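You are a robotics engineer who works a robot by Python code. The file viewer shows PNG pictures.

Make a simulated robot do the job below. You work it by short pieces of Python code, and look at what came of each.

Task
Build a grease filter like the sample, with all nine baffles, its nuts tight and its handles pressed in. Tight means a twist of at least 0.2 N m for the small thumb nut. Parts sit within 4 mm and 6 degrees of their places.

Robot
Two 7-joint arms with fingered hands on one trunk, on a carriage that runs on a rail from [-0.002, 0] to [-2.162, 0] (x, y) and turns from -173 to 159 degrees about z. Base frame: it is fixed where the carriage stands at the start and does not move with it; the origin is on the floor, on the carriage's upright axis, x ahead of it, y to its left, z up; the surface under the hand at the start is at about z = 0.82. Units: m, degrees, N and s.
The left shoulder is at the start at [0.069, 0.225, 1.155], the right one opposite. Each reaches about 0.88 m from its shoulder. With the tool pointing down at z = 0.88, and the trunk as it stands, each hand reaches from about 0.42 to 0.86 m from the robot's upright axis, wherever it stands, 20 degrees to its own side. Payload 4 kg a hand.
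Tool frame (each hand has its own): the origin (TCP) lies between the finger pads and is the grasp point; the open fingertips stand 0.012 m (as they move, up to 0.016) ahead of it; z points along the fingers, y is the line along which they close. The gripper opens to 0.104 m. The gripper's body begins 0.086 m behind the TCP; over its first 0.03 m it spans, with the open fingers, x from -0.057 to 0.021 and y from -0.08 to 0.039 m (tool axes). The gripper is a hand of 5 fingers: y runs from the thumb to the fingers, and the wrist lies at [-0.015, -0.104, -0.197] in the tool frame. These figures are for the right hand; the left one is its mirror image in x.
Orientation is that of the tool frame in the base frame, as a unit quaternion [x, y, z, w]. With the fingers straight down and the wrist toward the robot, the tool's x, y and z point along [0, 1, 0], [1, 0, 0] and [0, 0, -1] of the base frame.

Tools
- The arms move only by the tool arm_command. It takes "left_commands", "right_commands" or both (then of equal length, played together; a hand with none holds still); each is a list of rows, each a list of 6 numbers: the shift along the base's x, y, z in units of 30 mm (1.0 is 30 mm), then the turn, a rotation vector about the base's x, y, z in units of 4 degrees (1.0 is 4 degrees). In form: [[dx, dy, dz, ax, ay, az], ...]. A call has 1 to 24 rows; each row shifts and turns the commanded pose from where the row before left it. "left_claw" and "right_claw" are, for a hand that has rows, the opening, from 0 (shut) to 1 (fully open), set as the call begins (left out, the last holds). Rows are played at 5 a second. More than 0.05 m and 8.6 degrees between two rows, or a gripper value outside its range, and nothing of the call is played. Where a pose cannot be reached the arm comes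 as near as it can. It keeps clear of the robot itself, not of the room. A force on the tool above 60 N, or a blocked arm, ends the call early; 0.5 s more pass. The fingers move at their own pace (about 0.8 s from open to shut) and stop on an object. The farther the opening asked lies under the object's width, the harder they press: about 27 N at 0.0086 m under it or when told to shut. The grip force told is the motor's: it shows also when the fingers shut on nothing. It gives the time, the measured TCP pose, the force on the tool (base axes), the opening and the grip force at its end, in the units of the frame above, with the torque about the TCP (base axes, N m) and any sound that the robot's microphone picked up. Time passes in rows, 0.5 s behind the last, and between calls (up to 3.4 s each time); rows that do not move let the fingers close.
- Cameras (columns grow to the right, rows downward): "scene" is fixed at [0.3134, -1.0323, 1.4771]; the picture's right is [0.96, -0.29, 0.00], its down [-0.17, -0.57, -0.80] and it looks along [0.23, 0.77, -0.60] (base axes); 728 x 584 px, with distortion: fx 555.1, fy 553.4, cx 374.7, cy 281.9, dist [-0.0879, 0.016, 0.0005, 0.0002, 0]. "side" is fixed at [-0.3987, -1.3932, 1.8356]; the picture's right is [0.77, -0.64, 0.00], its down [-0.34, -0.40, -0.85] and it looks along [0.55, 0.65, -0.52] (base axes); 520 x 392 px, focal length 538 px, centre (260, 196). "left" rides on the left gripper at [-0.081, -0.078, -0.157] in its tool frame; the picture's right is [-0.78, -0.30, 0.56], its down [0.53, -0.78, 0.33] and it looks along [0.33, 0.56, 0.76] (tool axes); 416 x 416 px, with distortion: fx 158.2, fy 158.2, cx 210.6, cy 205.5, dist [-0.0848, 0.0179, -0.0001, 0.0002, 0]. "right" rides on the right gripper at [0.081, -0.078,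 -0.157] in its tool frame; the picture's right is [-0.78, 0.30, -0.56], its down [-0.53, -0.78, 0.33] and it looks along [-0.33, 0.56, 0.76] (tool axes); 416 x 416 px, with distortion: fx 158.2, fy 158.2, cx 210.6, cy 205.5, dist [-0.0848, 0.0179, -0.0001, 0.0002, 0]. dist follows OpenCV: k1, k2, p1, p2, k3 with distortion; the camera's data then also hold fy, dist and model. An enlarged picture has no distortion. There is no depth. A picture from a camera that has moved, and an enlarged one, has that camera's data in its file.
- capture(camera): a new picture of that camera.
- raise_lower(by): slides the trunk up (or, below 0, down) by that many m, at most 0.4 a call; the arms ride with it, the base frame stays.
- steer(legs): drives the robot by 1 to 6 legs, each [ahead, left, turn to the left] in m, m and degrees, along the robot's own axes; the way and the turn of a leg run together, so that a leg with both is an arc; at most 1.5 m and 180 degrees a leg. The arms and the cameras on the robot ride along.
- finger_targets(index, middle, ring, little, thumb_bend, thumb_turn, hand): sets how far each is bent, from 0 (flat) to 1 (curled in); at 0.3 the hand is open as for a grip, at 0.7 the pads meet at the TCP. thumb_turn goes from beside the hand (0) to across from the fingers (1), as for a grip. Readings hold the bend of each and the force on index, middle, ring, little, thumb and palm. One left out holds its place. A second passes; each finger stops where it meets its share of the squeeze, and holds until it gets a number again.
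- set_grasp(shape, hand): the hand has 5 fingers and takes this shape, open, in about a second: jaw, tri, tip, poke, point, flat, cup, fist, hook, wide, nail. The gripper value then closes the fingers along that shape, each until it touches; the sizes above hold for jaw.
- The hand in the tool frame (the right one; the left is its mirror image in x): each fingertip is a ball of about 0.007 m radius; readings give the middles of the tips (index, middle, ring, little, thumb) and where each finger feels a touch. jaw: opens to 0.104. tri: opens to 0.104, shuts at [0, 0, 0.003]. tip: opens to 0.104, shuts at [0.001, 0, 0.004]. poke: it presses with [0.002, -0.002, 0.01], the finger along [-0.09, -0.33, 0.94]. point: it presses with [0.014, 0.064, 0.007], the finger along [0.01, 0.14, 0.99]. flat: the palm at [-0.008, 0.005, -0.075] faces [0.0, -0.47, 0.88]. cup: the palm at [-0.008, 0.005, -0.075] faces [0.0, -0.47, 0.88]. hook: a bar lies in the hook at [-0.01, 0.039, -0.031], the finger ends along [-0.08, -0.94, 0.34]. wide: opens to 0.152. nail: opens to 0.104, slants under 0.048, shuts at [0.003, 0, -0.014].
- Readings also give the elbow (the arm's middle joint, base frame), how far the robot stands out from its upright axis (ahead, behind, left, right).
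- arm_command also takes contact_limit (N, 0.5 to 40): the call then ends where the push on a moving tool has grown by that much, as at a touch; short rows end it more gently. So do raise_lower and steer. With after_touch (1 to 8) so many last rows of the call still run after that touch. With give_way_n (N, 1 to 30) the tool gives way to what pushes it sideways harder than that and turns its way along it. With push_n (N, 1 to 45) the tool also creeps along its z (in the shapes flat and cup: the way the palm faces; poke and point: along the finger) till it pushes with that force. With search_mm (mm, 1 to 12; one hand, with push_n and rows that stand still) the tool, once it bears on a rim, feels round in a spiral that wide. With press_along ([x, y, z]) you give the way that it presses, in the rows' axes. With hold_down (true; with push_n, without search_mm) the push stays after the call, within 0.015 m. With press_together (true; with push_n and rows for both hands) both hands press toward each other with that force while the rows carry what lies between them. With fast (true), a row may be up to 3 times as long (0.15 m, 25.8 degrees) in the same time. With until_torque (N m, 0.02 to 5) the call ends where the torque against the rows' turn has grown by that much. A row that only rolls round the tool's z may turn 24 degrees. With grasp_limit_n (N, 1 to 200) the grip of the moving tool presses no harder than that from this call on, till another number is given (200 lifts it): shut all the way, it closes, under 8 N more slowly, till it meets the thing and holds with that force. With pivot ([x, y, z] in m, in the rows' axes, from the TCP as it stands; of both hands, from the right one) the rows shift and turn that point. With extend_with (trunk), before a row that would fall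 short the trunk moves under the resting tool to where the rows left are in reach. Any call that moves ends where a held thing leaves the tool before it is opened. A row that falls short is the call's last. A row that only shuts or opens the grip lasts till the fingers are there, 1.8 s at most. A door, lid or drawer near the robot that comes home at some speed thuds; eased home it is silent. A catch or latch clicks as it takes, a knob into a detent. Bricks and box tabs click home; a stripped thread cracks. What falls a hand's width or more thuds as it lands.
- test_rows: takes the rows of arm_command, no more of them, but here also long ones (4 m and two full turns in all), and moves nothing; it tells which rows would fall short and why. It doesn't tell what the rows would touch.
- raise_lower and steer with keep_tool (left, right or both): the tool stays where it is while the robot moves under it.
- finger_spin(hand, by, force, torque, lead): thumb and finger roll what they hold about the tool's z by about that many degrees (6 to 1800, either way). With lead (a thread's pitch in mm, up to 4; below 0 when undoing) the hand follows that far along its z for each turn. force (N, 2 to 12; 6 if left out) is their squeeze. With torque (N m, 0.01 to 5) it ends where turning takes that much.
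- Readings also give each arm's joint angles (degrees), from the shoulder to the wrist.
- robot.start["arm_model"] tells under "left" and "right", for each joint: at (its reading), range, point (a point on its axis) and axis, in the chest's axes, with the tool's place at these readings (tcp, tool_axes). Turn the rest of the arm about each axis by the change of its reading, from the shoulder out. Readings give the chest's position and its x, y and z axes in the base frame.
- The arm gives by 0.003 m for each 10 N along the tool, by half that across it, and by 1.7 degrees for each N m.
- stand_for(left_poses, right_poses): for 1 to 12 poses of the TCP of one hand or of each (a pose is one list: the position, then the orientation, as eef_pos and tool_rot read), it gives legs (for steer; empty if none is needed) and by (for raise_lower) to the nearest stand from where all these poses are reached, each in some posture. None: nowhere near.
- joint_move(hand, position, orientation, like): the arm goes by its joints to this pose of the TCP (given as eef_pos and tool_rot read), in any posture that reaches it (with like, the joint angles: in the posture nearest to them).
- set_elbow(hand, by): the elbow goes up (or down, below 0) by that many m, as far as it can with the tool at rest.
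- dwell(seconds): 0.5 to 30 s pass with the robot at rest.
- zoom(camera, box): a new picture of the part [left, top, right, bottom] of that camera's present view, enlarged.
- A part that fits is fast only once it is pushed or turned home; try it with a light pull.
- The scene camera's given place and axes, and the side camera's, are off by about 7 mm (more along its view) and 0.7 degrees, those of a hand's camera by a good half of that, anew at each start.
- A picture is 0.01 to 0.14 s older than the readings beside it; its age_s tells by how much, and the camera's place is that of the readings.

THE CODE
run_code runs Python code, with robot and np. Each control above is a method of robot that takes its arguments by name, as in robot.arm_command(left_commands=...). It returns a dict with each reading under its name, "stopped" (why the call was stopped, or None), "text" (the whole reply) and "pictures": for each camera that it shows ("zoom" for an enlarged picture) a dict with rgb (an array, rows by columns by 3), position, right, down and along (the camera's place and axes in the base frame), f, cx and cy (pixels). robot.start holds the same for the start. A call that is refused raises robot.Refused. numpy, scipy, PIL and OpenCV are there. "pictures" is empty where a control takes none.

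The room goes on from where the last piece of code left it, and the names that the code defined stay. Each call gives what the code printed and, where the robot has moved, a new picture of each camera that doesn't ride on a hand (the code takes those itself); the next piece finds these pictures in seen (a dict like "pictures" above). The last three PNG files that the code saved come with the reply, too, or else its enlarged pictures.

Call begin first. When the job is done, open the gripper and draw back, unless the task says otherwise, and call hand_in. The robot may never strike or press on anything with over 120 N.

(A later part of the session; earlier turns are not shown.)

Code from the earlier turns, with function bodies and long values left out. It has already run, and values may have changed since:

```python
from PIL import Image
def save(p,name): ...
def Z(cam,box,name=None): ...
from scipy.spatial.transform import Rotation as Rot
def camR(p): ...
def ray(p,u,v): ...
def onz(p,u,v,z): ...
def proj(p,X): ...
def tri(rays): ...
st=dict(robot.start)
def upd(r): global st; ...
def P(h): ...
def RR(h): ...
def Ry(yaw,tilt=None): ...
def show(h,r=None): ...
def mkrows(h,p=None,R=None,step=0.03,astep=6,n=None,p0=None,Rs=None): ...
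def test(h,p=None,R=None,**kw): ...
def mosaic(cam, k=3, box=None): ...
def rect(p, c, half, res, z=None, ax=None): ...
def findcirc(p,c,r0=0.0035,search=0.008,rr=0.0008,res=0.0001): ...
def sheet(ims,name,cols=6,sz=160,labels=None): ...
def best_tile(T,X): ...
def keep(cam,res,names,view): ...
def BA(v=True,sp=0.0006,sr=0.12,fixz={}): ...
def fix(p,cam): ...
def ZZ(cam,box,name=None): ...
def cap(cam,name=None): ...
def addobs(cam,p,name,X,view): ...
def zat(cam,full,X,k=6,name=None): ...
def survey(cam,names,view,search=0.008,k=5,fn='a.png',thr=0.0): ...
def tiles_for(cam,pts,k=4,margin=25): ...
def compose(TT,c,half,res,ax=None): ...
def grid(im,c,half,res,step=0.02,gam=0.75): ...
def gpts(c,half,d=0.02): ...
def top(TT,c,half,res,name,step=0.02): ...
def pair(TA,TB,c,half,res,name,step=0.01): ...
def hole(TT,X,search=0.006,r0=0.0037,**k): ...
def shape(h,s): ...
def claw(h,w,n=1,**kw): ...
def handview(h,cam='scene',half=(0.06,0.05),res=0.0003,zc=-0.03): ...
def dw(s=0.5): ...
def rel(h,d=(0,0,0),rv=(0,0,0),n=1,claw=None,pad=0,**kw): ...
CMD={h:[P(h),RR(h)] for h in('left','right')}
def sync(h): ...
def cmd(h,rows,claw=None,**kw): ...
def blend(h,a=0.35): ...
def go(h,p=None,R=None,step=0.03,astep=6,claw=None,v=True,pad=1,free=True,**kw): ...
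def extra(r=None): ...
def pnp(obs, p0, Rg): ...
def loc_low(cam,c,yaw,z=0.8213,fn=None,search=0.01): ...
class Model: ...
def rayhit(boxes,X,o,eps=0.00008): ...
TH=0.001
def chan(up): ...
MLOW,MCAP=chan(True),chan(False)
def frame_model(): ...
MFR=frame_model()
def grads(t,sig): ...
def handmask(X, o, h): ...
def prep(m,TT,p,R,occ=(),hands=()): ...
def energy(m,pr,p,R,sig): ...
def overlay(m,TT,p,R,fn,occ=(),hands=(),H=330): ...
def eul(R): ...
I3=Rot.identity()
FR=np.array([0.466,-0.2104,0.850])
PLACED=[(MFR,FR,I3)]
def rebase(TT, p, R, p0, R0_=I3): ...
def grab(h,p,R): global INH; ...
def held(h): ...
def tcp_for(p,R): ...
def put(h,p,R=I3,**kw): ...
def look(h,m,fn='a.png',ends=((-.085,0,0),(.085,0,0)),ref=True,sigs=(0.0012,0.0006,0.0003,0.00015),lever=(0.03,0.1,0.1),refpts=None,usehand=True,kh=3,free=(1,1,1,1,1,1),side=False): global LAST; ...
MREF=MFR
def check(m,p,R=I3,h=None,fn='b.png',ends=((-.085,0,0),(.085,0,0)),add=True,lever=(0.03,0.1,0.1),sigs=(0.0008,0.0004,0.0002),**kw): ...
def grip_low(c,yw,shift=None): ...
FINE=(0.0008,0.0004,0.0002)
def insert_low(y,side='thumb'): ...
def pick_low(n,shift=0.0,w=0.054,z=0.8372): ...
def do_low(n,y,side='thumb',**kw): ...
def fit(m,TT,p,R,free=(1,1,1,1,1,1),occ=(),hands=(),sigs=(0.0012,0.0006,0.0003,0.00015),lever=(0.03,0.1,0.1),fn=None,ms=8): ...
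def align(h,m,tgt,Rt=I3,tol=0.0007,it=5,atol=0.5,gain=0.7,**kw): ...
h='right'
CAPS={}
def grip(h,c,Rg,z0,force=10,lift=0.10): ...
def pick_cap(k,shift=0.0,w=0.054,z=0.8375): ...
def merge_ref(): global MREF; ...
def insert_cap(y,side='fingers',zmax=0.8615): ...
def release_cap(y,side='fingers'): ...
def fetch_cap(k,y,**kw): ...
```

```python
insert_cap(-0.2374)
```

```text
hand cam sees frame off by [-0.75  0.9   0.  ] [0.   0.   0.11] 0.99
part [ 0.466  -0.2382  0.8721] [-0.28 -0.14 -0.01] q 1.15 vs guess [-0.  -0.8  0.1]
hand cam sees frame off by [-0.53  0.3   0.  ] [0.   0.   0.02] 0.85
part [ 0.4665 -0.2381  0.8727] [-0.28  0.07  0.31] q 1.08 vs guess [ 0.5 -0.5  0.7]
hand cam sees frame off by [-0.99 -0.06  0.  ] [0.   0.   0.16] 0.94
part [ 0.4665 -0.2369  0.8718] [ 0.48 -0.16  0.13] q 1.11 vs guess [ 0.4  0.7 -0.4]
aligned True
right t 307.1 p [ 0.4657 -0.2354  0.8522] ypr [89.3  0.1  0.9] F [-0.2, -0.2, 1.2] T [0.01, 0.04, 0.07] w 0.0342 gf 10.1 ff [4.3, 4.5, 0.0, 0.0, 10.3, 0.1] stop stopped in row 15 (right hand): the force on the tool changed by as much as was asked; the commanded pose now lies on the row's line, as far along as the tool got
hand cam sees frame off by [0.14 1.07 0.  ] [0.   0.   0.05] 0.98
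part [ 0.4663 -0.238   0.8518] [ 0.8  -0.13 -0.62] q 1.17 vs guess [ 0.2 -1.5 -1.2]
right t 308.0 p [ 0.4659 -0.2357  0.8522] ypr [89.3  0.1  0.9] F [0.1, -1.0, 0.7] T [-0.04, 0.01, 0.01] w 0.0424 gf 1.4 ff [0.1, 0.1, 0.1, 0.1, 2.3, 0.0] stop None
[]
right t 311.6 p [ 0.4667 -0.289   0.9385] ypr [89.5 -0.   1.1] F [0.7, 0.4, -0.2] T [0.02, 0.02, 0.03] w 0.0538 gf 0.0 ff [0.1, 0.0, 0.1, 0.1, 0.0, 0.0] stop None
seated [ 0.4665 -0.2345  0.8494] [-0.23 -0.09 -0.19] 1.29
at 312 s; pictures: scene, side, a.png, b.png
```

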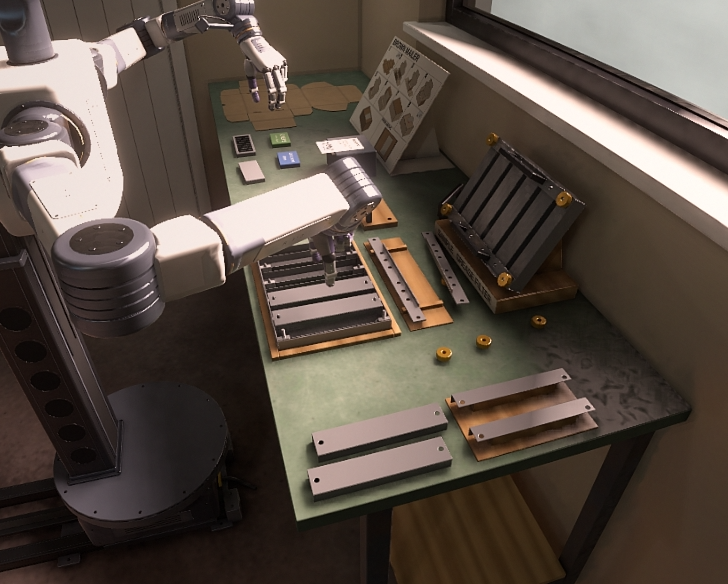

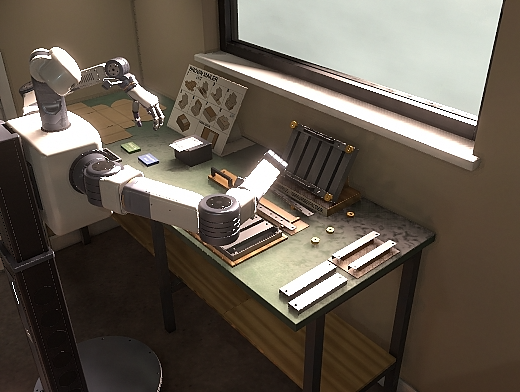

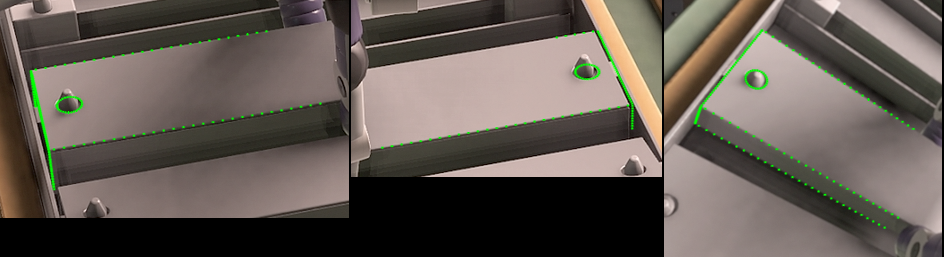

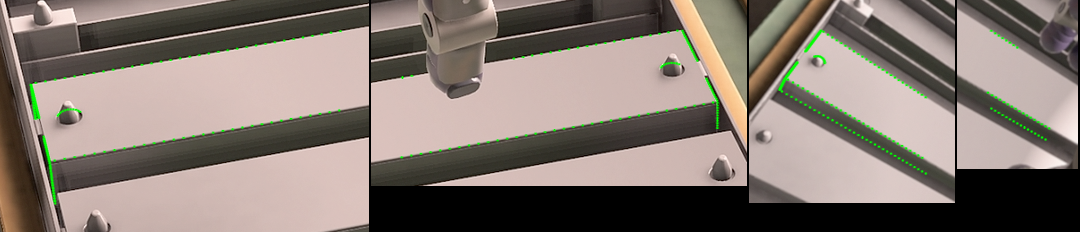

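```python
def refit_last(m,y,R=I3,z=0.8516,ends=((-.085,0,0),(.085,0,0))):
    PLACED.pop(); check(m,np.array([0.466,y,z]),R,free=(1,1,0,0,0,1),fn=None,ends=ends); merge_ref()
refit_last(MCAP,-0.2374)
fetch_cap('3',-0.1834,shift=0.002,w=0.052)
```

```text
seated [ 0.4664 -0.2372  0.8516] [ 0.    0.   -0.04] 1.42
right t 315.7 p [ 0.4787 -0.5586  0.8575] ypr [90.8  0.3  0.1] F [-0.4, 0.6, 0.5] T [0.01, 0.01, 0.02] w 0.0533 gf 0.1 ff [0.0, 0.0, 0.0, 0.0, 0.1, 0.0] stop None
near hole off by [-0.5 -1.9  0. ] 1.25
right t 318.0 p [ 0.4796 -0.5575  0.837 ] ypr [90.8  0.3  0.1] F [-0.3, 1.2, 0.3] T [-0.02, -0.03, 0.03] w 0.0526 gf 0.2 ff [0.0, 0.1, 0.1, 0.0, 0.4, 0.0] stop None
right t 319.9 p [ 0.48   -0.5594  0.8361] ypr [90.8  0.3  0.1] F [0.4, -0.1, 0.2] T [0.0, -0.01, 0.0] w 0.0356 gf 10.1 ff [4.9, 4.4, 0.1, 0.1, 9.5, 0.0] stop None
[[0.0097, 0.0219, 0.0037], [-0.0077, 0.0225, 0.0038], [-0.0243, -0.0065, -0.0609], [-0.0361, -0.0081, -0.0667], [0.0004, -0.028, 0.0031]]
right t 322.4 p [ 0.4794 -0.5595  0.9386] ypr [90.8  0.3  0.1] F [0.1, -0.4, -2.2] T [0.01, 0.01, -0.01] w 0.0353 gf 10.0 ff [4.9, 4.5, 0.1, 0.0, 9.2, 0.0] stop None
right t 327.1 p [ 0.4672 -0.1827  0.8794] ypr [90.3 -0.  -0.2] F [-0.4, -0.2, -1.9] T [0.04, 0.0, 0.0] w 0.0353 gf 10.1 ff [5.0, 4.5, 0.0, 0.0, 9.5, 0.0] stop None
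hand cam sees frame off by [-1.58  0.52  0.  ] [0.  0.  0.1] 0.89
part [ 0.4682 -0.1844  0.8766] [-1.06  1.95  0.51] q 0.95 vs guess [ 1.8 -0.6 -3.4]
at 328 s; pictures: scene, side, a.png
```

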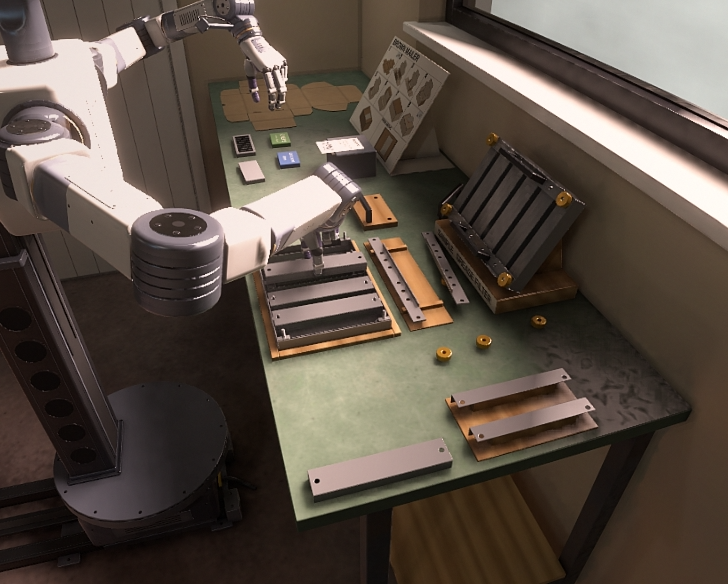

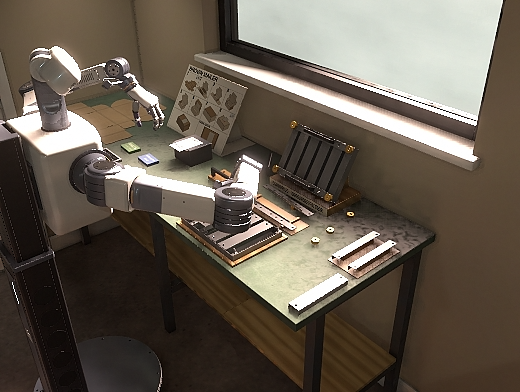

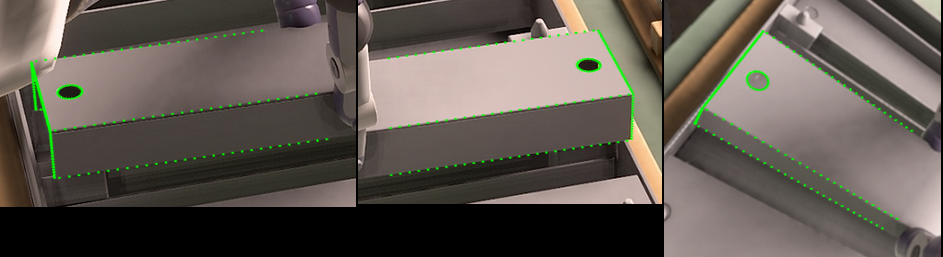

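```python
def release_cap(y,side='fingers',m=MCAP,R=I3,ends=((-.085,0,0),(.085,0,0))):
    b=st[h+'_bend']
    if side=='thumb': r=upd(robot.finger_targets(hand=h,thumb_bend=b[4]-0.04))
    else: r=upd(robot.finger_targets(hand=h,index=b[0]-0.05,middle=b[1]-0.05))
    show(h); extra()
    s=CMD[h][1].apply([0,1,0])*(1 if side=='thumb' else -1)
    go(h,CMD[h][0]+s*0.002+[0,0,0.002],free=False,v=False,pad=0)
    go(h,CMD[h][0]+[0,0,0.025],step=0.005,free=False,v=False)
    go(h,CMD[h][0]+[0,-0.1,0.06],claw=0.054/0.104)
    check(m,np.array([0.466,y,0.8516]),R,free=(1,1,0,0,0,1),ends=ends); merge_ref()
    return True
insert_cap(-0.1834)
```

```text
hand cam sees frame off by [-0.27 -0.73  0.  ] [0.   0.   0.03] 0.88
part [ 0.4662 -0.183   0.8726] [0.2  0.33 0.5 ] q 1.07 vs guess [0.2 0.4 0.6]
hand cam sees frame off by [-0.93  0.29  0.  ] [0.   0.   0.09] 0.89
part [ 0.4662 -0.1828  0.872 ] [-0.2   0.5   0.01] q 1.08 vs guess [ 0.1  0.5 -0.2]
aligned True
right t 332.5 p [ 0.464  -0.1801  0.8627] ypr [89.1 -1.6  0.9] F [0.4, 0.5, -1.8] T [-0.03, -0.01, 0.0] w 0.0351 gf 10.2 ff [5.6, 4.3, 0.0, 0.0, 9.9, 0.0] stop stopped in row 10 (right hand): the force on the tool changed by as much as was asked; the commanded pose now lies on the row's line, as far along as the tool got
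hand cam sees frame off by [-2.66  0.35  0.  ] [0.   0.   0.29] 0.85
part [ 0.4654 -0.1836  0.86  ] [-0.27  1.33 -0.88] q 1.17 vs guess [-0.7 -1.9 -0.4]
right t 333.3 p [ 0.464  -0.1802  0.8632] ypr [89.1 -1.6  0.9] F [0.8, -0.2, 0.0] T [-0.02, -0.01, -0.04] w 0.0411 gf 0.0 ff [0.0, 0.0, 0.0, 0.0, 0.1, 0.1] stop None
[]
right t 336.9 p [ 0.464  -0.2825  0.949 ] ypr [89.1 -2.1  1.1] F [-0.3, -0.4, 0.4] T [0.03, 0.02, 0.01] w 0.0534 gf 0.1 ff [0.1, 0.1, 0.1, 0.0, 0.1, 0.0] stop None
seated [ 0.4665 -0.1844  0.8516] [0.   0.   0.21] 1.41
at 337 s; pictures: scene, side, a.png, b.png
```

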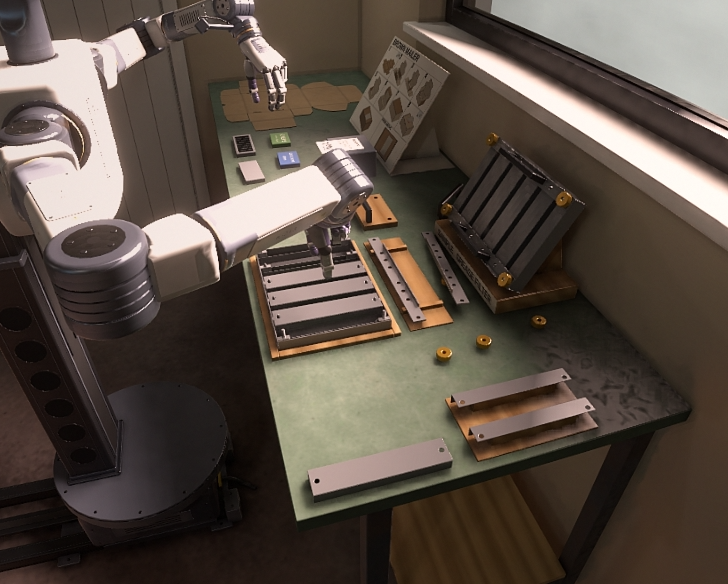

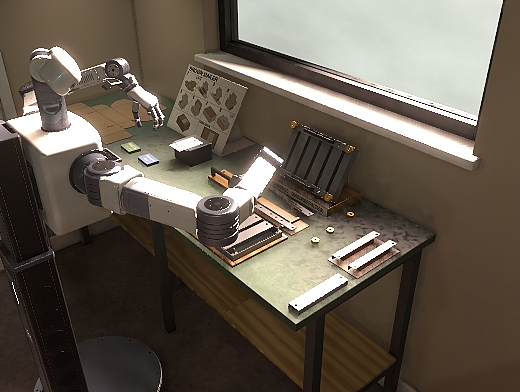

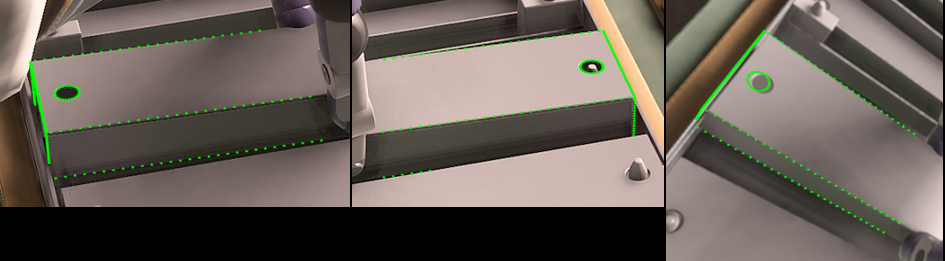

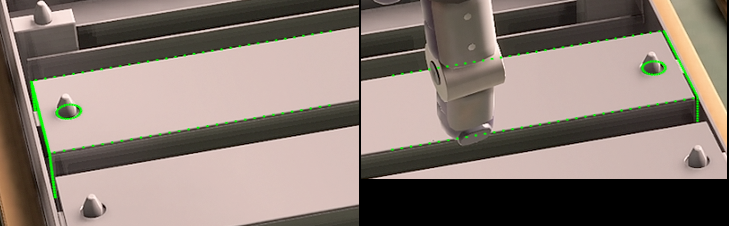

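```python
def descend(h,z,lim=2.5,step=0.0015,tries=3):
    # lower the held part to height z, going on after false alarms
    for i in range(tries):
        p,R=held(h)
        if p[2]-z<0.001: break
        pc=CMD[h][0].copy(); Rc=CMD[h][1]; off=P(h)-pc
        r=go(h,pc+[0,0,z-p[2]],step=step,free=False,contact_limit=lim)
        if not r['stopped']: break
        CMD[h]=[np.array([pc[0],pc[1],P(h)[2]-off[2]]),Rc]
        dw(0.6); F=st[h+'_wrist_force']; print('  mean force',F,'part z',round(held(h)[0][2],4))
        if F[2]>-0.2: break
def insert_cap(y,side='fingers',zmax=0.8595):
    ok=align(h,MCAP,np.array([0.466,y,0.872])); print('aligned',ok)
    if not ok: return
    descend(h,0.850)
    p,R=look(h,MCAP,sigs=FINE)
    if p[2]>zmax or abs(eul(R)[1])>1.8: print('NOT IN'); return
    return release_cap(y,side)
fetch_cap('4',-0.1294)
```

```text
right t 341.4 p [ 0.4618 -0.6212  0.8585] ypr [89.8 -0.2  0.5] F [0.6, 0.3, 0.3] T [0.01, -0.03, -0.02] w 0.0534 gf 0.0 ff [0.1, 0.0, 0.0, 0.1, 0.0, 0.0] stop None
near hole off by [-0.8 -2.9  0. ] 1.29
right t 343.7 p [ 0.4624 -0.6206  0.8373] ypr [89.8 -0.2  0.3] F [0.1, 0.1, 0.5] T [0.01, 0.02, -0.02] w 0.0534 gf 0.1 ff [0.0, 0.0, 0.0, 0.0, 0.0, 0.1] stop None
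right t 345.6 p [ 0.4622 -0.6208  0.8376] ypr [89.8 -0.1  0.2] F [-0.1, -0.3, 0.1] T [-0.04, -0.02, 0.02] w 0.0351 gf 9.2 ff [4.4, 4.4, 0.0, 0.0, 8.9, 0.0] stop None
[[0.0085, 0.0238, 0.004], [-0.0096, 0.0239, 0.004], [-0.0248, -0.0071, -0.063], [-0.0354, -0.0074, -0.069], [-0.0002, -0.0258, 0.0026]]
right t 348.1 p [ 0.4614 -0.6208  0.9386] ypr [89.8 -0.1  0.2] F [0.3, 0.3, -1.3] T [0.0, 0.01, 0.0] w 0.0353 gf 9.5 ff [4.2, 4.3, 0.0, 0.0, 8.6, 0.0] stop None
right t 353.8 p [ 0.4663 -0.1296  0.8789] ypr [89.9 -0.1  0.2] F [-1.4, -0.5, -1.6] T [0.0, -0.04, -0.03] w 0.0344 gf 9.9 ff [4.4, 4.0, 0.0, 0.0, 8.4, 0.1] stop None
hand cam sees frame off by [-0.51  0.25  0.  ] [ 0.    0.   -0.04] 0.92
part [ 0.4664 -0.1308  0.8776] [-0.74  0.77  0.21] q 0.81 vs guess [ 0.5 -1.3 -2.2]
at 354 s; pictures: scene, side, a.png
```

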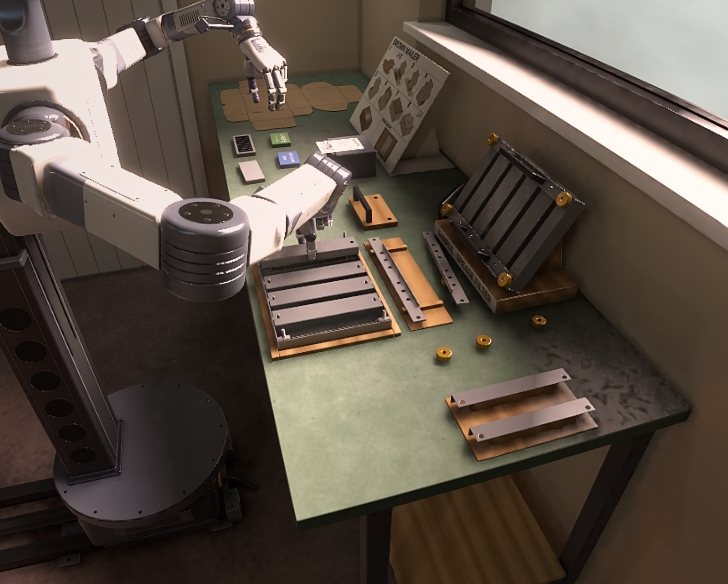

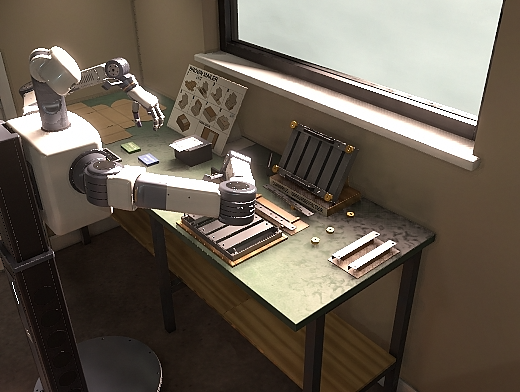

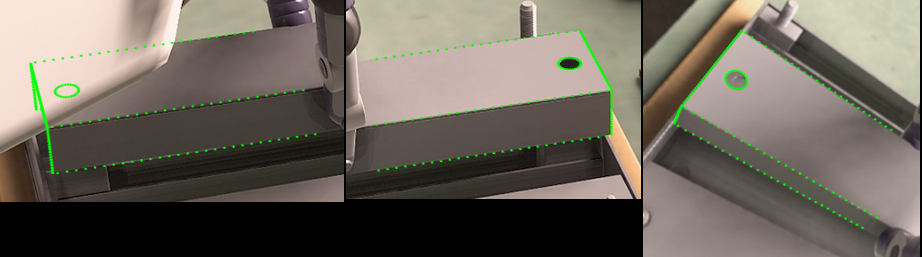

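```python
insert_cap(-0.1294)
```

```text
hand cam sees frame off by [-1.29  0.5   0.  ] [0. 0. 0.] 0.85
part [ 0.4663 -0.1293  0.873 ] [-0.06  0.23  0.49] q 0.76 vs guess [0.3 0.1 1. ]
aligned True
right t 359.0 p [ 0.4658 -0.128   0.8521] ypr [89.9 -0.9  0.9] F [-0.4, 0.6, 0.0] T [-0.01, 0.03, 0.03] w 0.0344 gf 10.3 ff [4.7, 4.1, 0.0, 0.0, 9.3, 0.1] stop None
hand cam sees frame off by [-1.07  0.86  0.  ] [0.   0.   0.03] 0.9
part [ 0.4658 -0.1288  0.8507] [0.03 0.27 0.05] q 0.87 vs guess [-0.5  0.5  0.7]
right t 359.9 p [ 0.4659 -0.1279  0.8499] ypr [89.9 -0.9  0.9] F [-0.6, 0.3, -0.1] T [0.01, -0.01, -0.01] w 0.0423 gf 2.1 ff [0.0, 0.1, 0.0, 0.0, 3.5, 0.0] stop None
[]
right t 363.4 p [ 0.4673 -0.2311  0.9355] ypr [89.8 -1.   1. ] F [0.4, 0.1, 0.7] T [0.01, 0.02, -0.02] w 0.053 gf 0.1 ff [0.2, 0.0, 0.0, 0.0, 0.1, 0.1] stop None
seated [ 0.4657 -0.1298  0.8516] [ 0.    0.   -0.01] 1.32
at 363 s; pictures: scene, side, a.png, b.png
```

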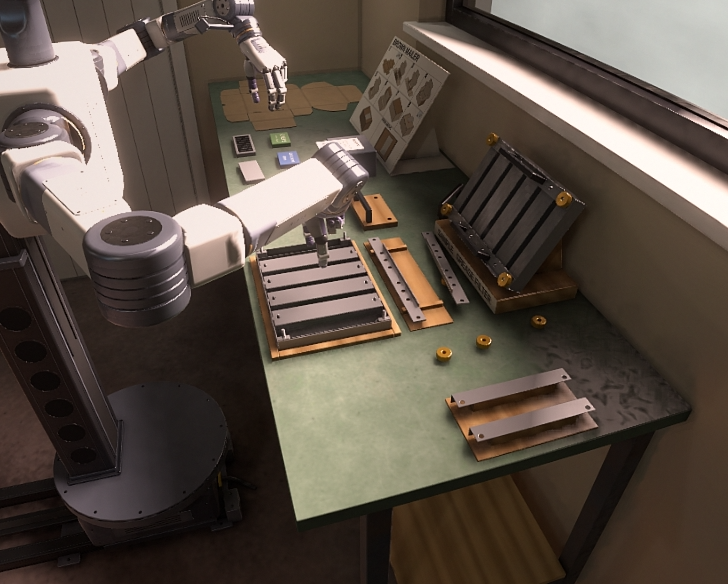

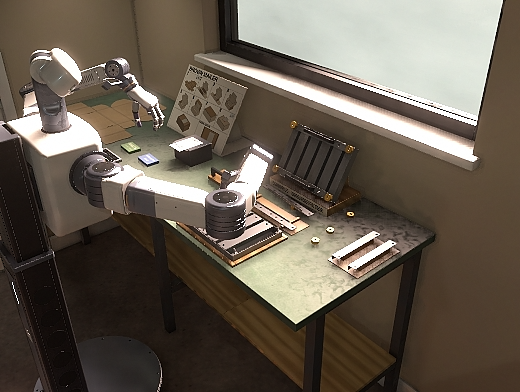

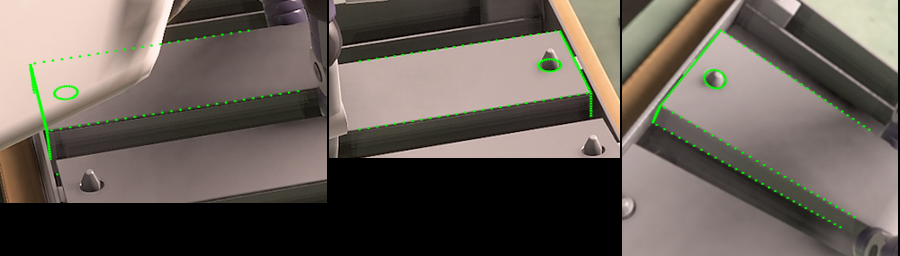

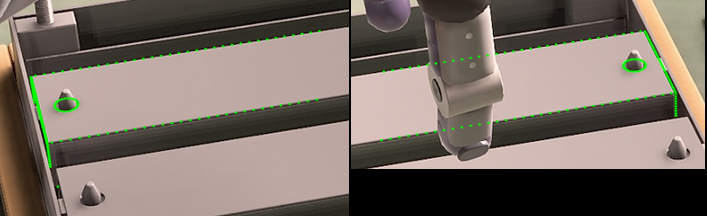

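```python
go(h,[0.5,-0.45,1.0],Ry(30)); go(h,[0.55,-0.66,0.97],Ry(-10)); dw()
c=[0.695,-0.585,0.848]; half=(0.11,0.06)
TA=tiles_for('right',gpts(c,half),k=4)
# end view: plane x=0.5985
ax=np.array([[0,-1,0],[0,0,1.]]); c2=[0.5985,-0.585,0.838]; h2=(0.07,0.025)
TA2=tiles_for('right',[np.array([0.5985,y,0.84]) for y in(-.55,-.62)],k=5)
im1=grid(compose(TA2,c2,h2,0.00016,ax),[0.585,0.838],h2,0.00016,0.01)
go(h,[0.42,-0.5,1.05],Ry(-20))
TB=tiles_for('scene',gpts(c,half),k=6)
im2=grid(compose(TB,c2,h2,0.00016,ax),[0.585,0.838],h2,0.00016,0.01)
Image.fromarray(np.vstack([im1,im2])).save('a.png')
Image.fromarray(np.vstack([top(TA,c,half,0.00025,None),top(TB,c,half,0.00025,None)])).save('b.png')
AM=robot.start['arm_model']
def fk(h,q):
    a=AM[h]; R=Rot.identity(); t=np.zeros(3); pts=[]
    for i in range(7):
        pt=np.array(a['point'][i]); pts.append(R.apply(pt)+t)
        Ri=Rot.from_rotvec(np.array(a['axis'][i])/np.linalg.norm(a['axis'][i])*np.radians(q[i]-a['at'][i]))
        t=t+R.apply(pt-Ri.apply(pt)); R=R*Ri
    return R.apply(a['tcp'])+t,R*Rot.from_matrix(np.array(a['tool_axes']).T),np.array(pts)
p,R,pts=fk(h,st['right_joint angles']); print(p+st['chest position'],P(h),(R*RR(h).inv()).magnitude(),pts[3]+st['chest position'],st['right_elbow'])
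for yw in(90,-90):
  for y in(-0.551,-0.616): print(yw,y); test(h,[0.695,y,0.848],Ry(yw))
```

```text
right t 365.8 p [ 0.4996 -0.4521  1.0023] ypr [30.4  0.  -0. ] F [-0.7, -1.0, 0.1] T [-0.05, -0.02, -0.01] w 0.053 gf 0.1 ff [0.0, 0.0, 0.1, 0.1, 0.0, 0.2] stop None
right t 368.6 p [ 0.5491 -0.6614  0.9707] ypr [-10.1   0.2   0. ] F [0.0, -0.5, 0.9] T [0.04, -0.01, -0.02] w 0.053 gf 0.0 ff [0.0, 0.1, 0.0, 0.0, 0.0, 0.1] stop None
right t 371.3 p [ 0.4194 -0.5002  1.0511] ypr [-20.   -0.1   0.2] F [0.0, -0.2, 0.0] T [0.02, 0.02, 0.03] w 0.053 gf 0.1 ff [0.0, 0.0, 0.1, 0.0, 0.0, 0.0] stop None
[ 0.421  -0.5013  1.0527] [ 0.4194 -0.5002  1.0511] 0.0027849860867238535 [ 0.0206 -0.563   1.1605] [0.0213, -0.5632, 1.1591]
90 -0.551
right hand would fall short: row 6, 7, 8 (row 6: the arm is stretched; short by 0.005 m and 2.0 degrees; no clear posture reaches the last pose from here; with extend_with the robot looks for a place from which the rows are in reach)
right fingertips at the last pose, as now bent (base frame): [[0.686, -0.517, 0.843], [0.704, -0.517, 0.843], [0.72, -0.559, 0.902], [0.731, -0.56, 0.909], [0.695, -0.586, 0.844]]
90 -0.616
right hand would fall short: row 6, 7, 8 (row 6: the arm is stretched; short by 0.029 m and 9.0 degrees; no clear posture reaches the last pose from here; with extend_with the robot looks for a place from which the rows are in reach)
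right fingertips at the last pose, as now bent (base frame): [[0.686, -0.582, 0.843], [0.704, -0.582, 0.843], [0.72, -0.623, 0.902], [0.731, -0.624, 0.909], [0.695, -0.651, 0.844]]
-90 -0.551
every row is in reach
right fingertips at the last pose, as now bent (base frame): [[0.704, -0.585, 0.843], [0.686, -0.585, 0.843], [0.67, -0.543, 0.902], [0.659, -0.542, 0.909], [0.695, -0.516, 0.844]]
-90 -0.616
right hand would fall short: row 8 (row 8: the arm is stretched; short by 0.019 m and 4.0 degrees; no clear posture reaches the last pose from here; it does with the tool turned by [0.0, -30.0, 0.0] degrees about the base axes; with extend_with the robot looks for a place from which the rows are in reach)
right fingertips at the last pose, as now bent (base frame): [[0.704, -0.65, 0.843], [0.686, -0.65, 0.843], [0.67, -0.608, 0.902], [0.659, -0.607, 0.909], [0.695, -0.581, 0.844]]
at 371 s; pictures: scene, side, a.png, b.png
```

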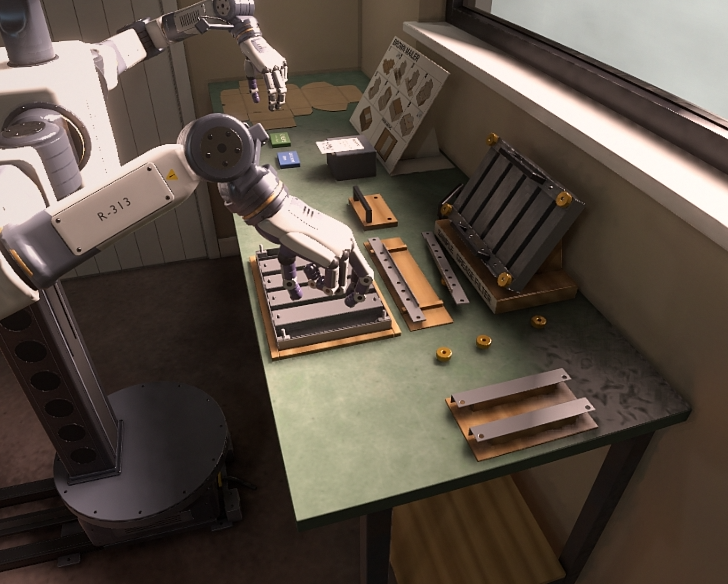

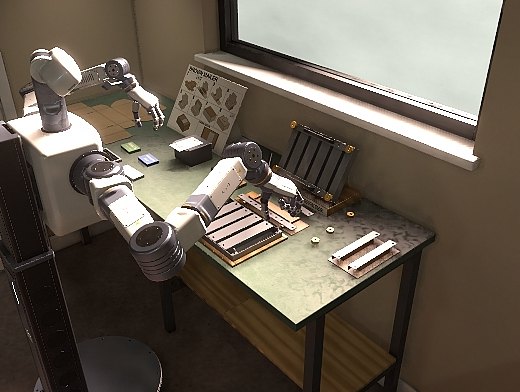

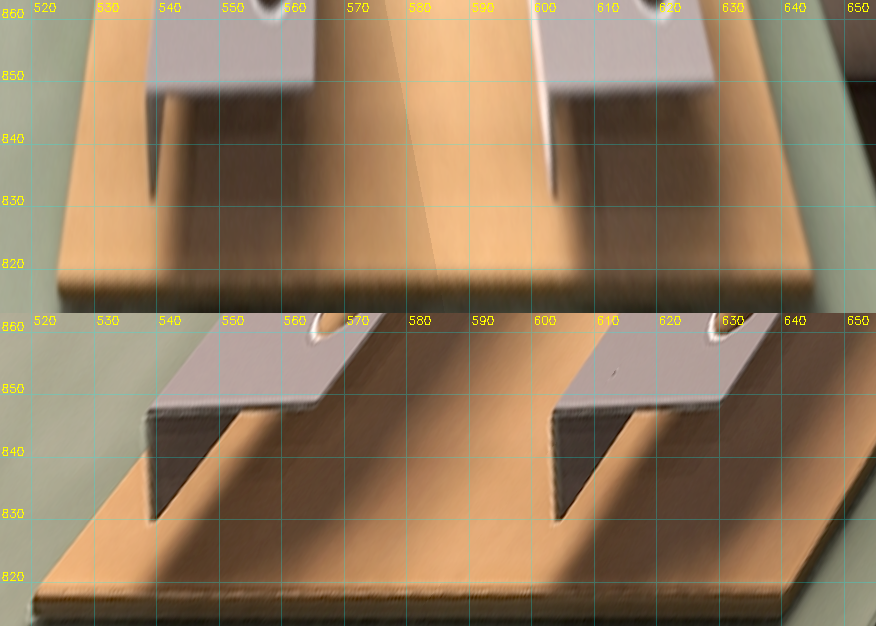

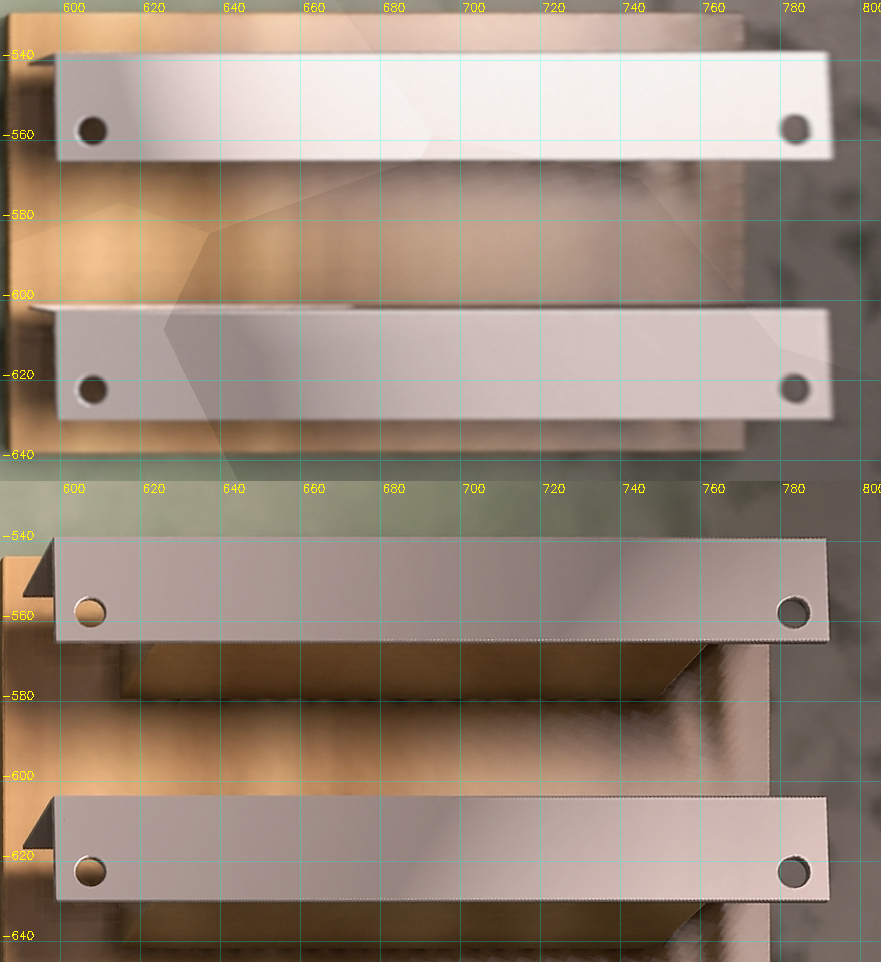

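```python
def angle_model():
    m=Model()  # origin on top face, midway between the holes; flange at +y
    poly=[(-.007,0),(.02,0),(.02,-.018),(.02-TH,-.018),(.02-TH,-TH),(-.007,-TH)]
    m.extr(poly,-.097,.097); m.box([-.097,-.007,0],[.097,.02,-TH]); m.box([-.097,.02,0],[.097,.02-TH,-.018])
    for x in(-.0879,.0879): m.circ((x,0,0),.0038)
    return m.done()
MANG=angle_model()
def steer(turn=0,ahead=0,**kw):
    r=upd(robot.steer(legs=[[ahead,0,turn]],**kw)); sync('left'); sync('right'); print(st['robot x, y, heading'],st['stopped']); extra(); return r
def trunk(by,**kw):
    r=upd(robot.raise_lower(by=by,**kw)); sync('left'); sync('right'); print(st['chest position'],st['stopped']); extra(); return r
steer(20)
go(h,[0.6,-0.5,1.02],Ry(-50))
for y in(-0.551,-0.616): test(h,[0.695,y,0.848],Ry(-90))
test(h,[0.466,-0.339,0.86],Ry(-90))
print(st['right_joint angles'],st['right_elbow'])
```

```text
[-0.0015, 0.0009, 19.9] None
[]
right t 375.2 p [ 0.6003 -0.4989  1.0192] ypr [-50.2   0.1   0.2] F [-0.3, -0.8, 0.1] T [-0.02, 0.0, -0.01] w 0.053 gf 0.1 ff [0.0, 0.1, 0.1, 0.0, 0.0, 0.1] stop None
every row is in reach
right fingertips at the last pose, as now bent (base frame): [[0.704, -0.585, 0.845], [0.686, -0.585, 0.845], [0.67, -0.543, 0.904], [0.659, -0.542, 0.911], [0.695, -0.516, 0.846]]
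every row is in reach
right fingertips at the last pose, as now bent (base frame): [[0.704, -0.65, 0.845], [0.686, -0.65, 0.845], [0.67, -0.607, 0.904], [0.659, -0.606, 0.911], [0.695, -0.581, 0.846]]
every row is in reach
right fingertips at the last pose, as now bent (base frame): [[0.475, -0.373, 0.857], [0.457, -0.373, 0.857], [0.441, -0.331, 0.916], [0.43, -0.33, 0.923], [0.466, -0.304, 0.858]]
[83.9, 100.1, -74.5, 100.1, 58.3, -85.9, 68.8] [0.2203, -0.5181, 1.1654]
at 375 s; pictures: scene, side
```

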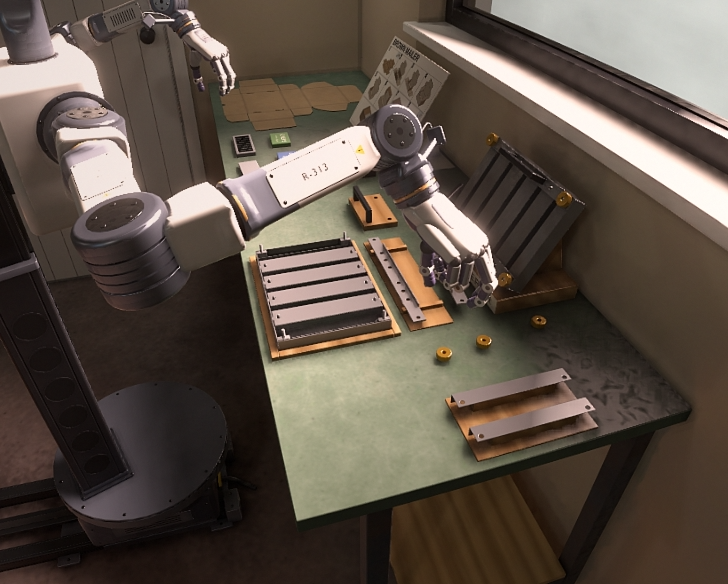

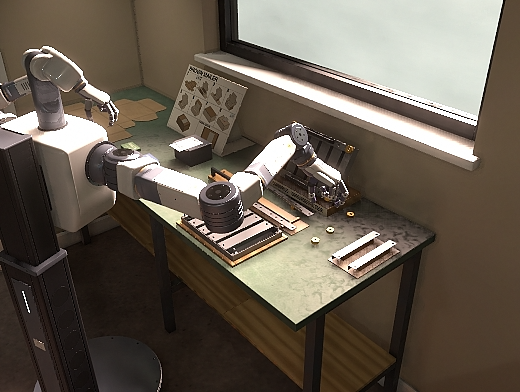

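```python
RA=Rot.from_euler('x',-6,degrees=True)*Ry(-90)
def hover_angle(y):
    go(h,[0.695,y,0.93],RA,claw=0.043/0.104,v=False)
    go(h,[0.695,y,0.868],step=0.015); dw(); blend(h)
    fl=cap(h); X=np.array([0.7834,y-0.0065,0.848]); A=findcirc(zat(h,fl,X,4),X,r0=.0036,search=.006,rr=.0003); print('far hole off by',np.round((A[0]-X)*1e3,1),round(A[2],2))
    t=np.array([0.6955,y])+np.clip(0.7*(A[0]-X)[:2],-.003,.003)
    r=go(h,[t[0],t[1],0.8485],step=0.003,contact_limit=3); dw(); show(h)
    f=cap('scene'); zat('scene',f,P(h),6,'a.png'); fl=cap(h); zat(h,fl,P(h),3,'b.png')
hover_angle(-0.5512)
```

```text
right t 378.5 p [ 0.6951 -0.5507  0.8682] ypr [-90.    0.1  -6.1] F [0.3, -0.3, 0.4] T [0.01, 0.03, 0.0] w 0.0433 gf 0.0 ff [0.0, 0.0, 0.1, 0.0, 0.0, 0.0] stop None
far hole off by [-0.   0.3  0. ] 0.7
right t 380.8 p [ 0.697  -0.549   0.8499] ypr [-90.    0.1  -6.1] F [-0.2, 0.2, 0.4] T [0.01, -0.02, 0.0] w 0.0433 gf 0.2 ff [0.0, 0.0, 0.0, 0.0, 0.0, 0.0] stop None
right t 381.3 p [ 0.697 -0.549  0.85 ] ypr [-90.    0.1  -6.1] F [-0.8, -1.4, 0.3] T [0.01, 0.02, 0.02] w 0.0433 gf 0.0 ff [0.0, 0.0, 0.0, 0.0, 0.0, 0.0] stop None
at 381 s; pictures: scene, side, a.png, b.png
```

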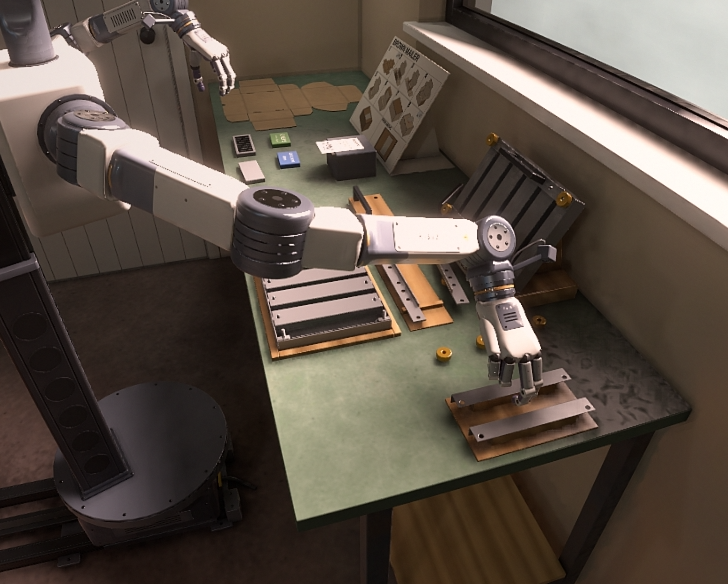

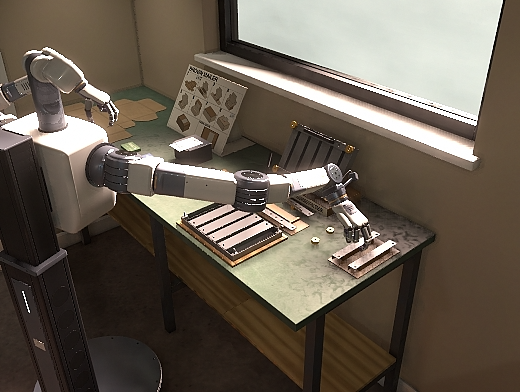

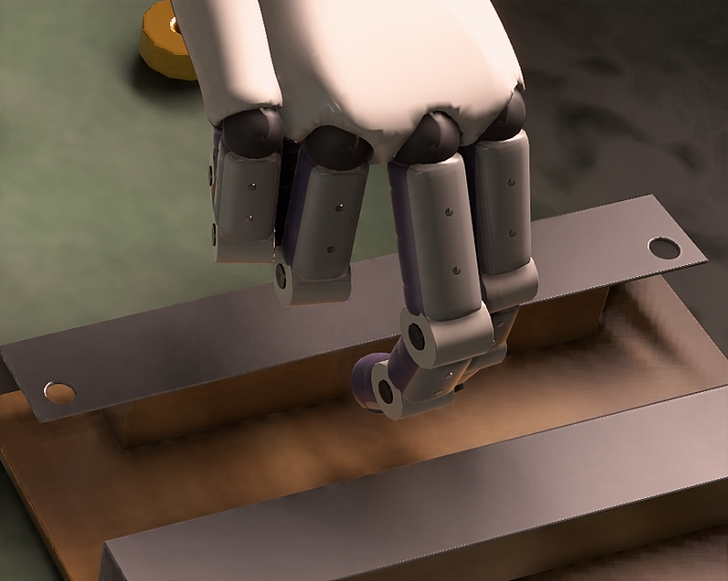

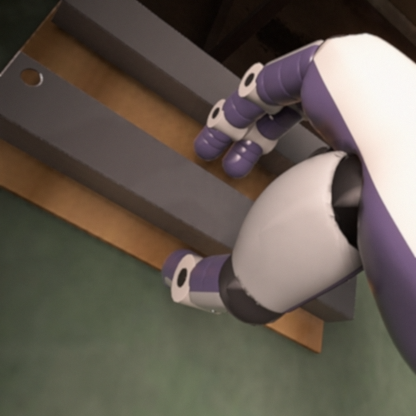

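```python
go(h,CMD[h][0]+[0,-0.0005,-0.0008],free=False)
claw(h,0.0,4,grasp_limit_n=8); show(h); print(st[h+'_fingertips'])
grab(h,np.array([0.6955,-0.5577,0.848]),I3)
go(h,CMD[h][0]+[0,0,0.03],step=0.006); dw()
p,R=look(h,MANG,ref=False,sigs=(0.002,0.0012,0.0006,0.0003)); print(st[h+'_fingertips'])
```

```text
right t 381.9 p [ 0.6973 -0.5496  0.8484] ypr [-90.    0.1  -6.1] F [-0.5, -0.2, -0.7] T [-0.01, -0.01, -0.03] w 0.0433 gf 0.1 ff [0.0, 0.1, 0.1, 0.1, 0.1, 0.1] stop None
right t 387.7 p [ 0.697  -0.5519  0.8504] ypr [-90.2   0.   -5.8] F [0.2, -3.7, 2.0] T [0.04, 0.01, -0.01] w 0.0203 gf 8.5 ff [4.6, 3.2, 0.0, 0.1, 5.3, 0.1] stop None
[[0.0096, 0.0151, 0.0036], [-0.0093, 0.0163, 0.0037], [-0.0247, -0.005, -0.0652], [-0.0369, -0.0051, -0.0713], [0.0004, -0.0165, 0.0025]]
right t 389.9 p [ 0.6979 -0.5504  0.878 ] ypr [-90.1   0.   -6. ] F [0.2, 1.3, -0.6] T [-0.03, -0.01, -0.02] w 0.0 gf 2.3 ff [0.0, 0.0, 0.1, 0.0, 0.0, 0.0] stop None
part [ 0.6941 -0.5596  0.8703] [-15.85  -0.8   -0.74] q 0.64 vs guess [-2.  -2.  -7.6]
[[0.0078, 0.0034, 0.0036], [-0.0078, 0.003, 0.0036], [-0.0251, -0.0075, -0.0586], [-0.0355, -0.0082, -0.0644], [0.0003, -0.0048, 0.0026]]
at 391 s; pictures: scene, side, a.png
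```

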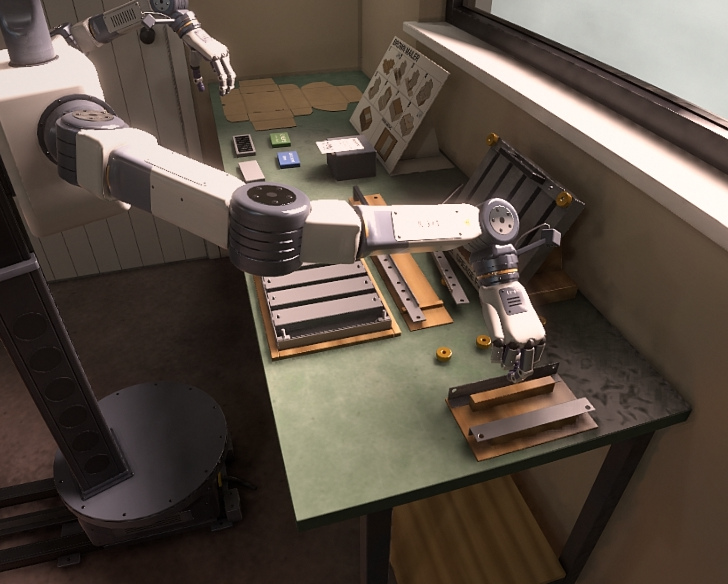

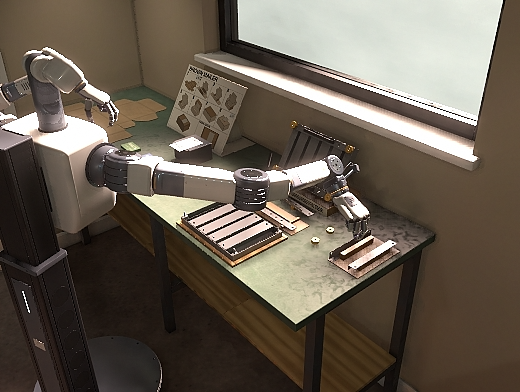

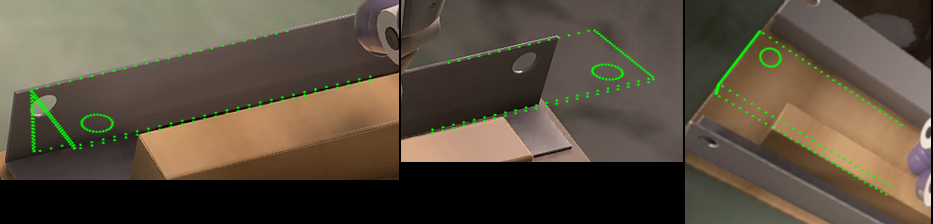

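```python
go(h,CMD[h][0]+[0,0,0.05],claw=0.05/0.104)
go(h,[0.62,-0.56,0.96],Ry(-40)); dw()
fl=cap(h,'c.png'); TA=tiles_for(h,[np.array([x,-0.53,0.835]) for x in(.6,.65,.7,.75,.79)],k=3); save(TA[-1],'b.png')
go(h,[0.5,-0.45,1.05],Ry(-40))
f=cap('scene'); t=zat('scene',f,np.array([0.69,-0.54,0.835]),4.5,'a.png')
```

```text
right t 392.3 p [ 0.6977 -0.5519  0.9286] ypr [-90.1   0.   -5.8] F [0.2, 0.2, 0.9] T [0.0, -0.01, 0.0] w 0.0482 gf 0.1 ff [0.0, 0.0, 0.1, 0.0, 0.1, 0.1] stop None
right t 394.5 p [ 0.6171 -0.5615  0.9597] ypr [-39.8  -0.4  -0.1] F [-0.9, -0.4, 0.3] T [-0.02, 0.03, 0.0] w 0.0489 gf 0.0 ff [0.0, 0.0, 0.0, 0.1, 0.0, 0.0] stop None
right t 397.1 p [ 0.5018 -0.4484  1.0491] ypr [-39.9  -0.1  -0.2] F [-0.7, -0.3, 0.4] T [0.0, 0.02, -0.04] w 0.0489 gf 0.0 ff [0.1, 0.0, 0.0, 0.0, 0.0, 0.0] stop None
at 397 s; pictures: scene, side, c.png, b.png, a.png
```

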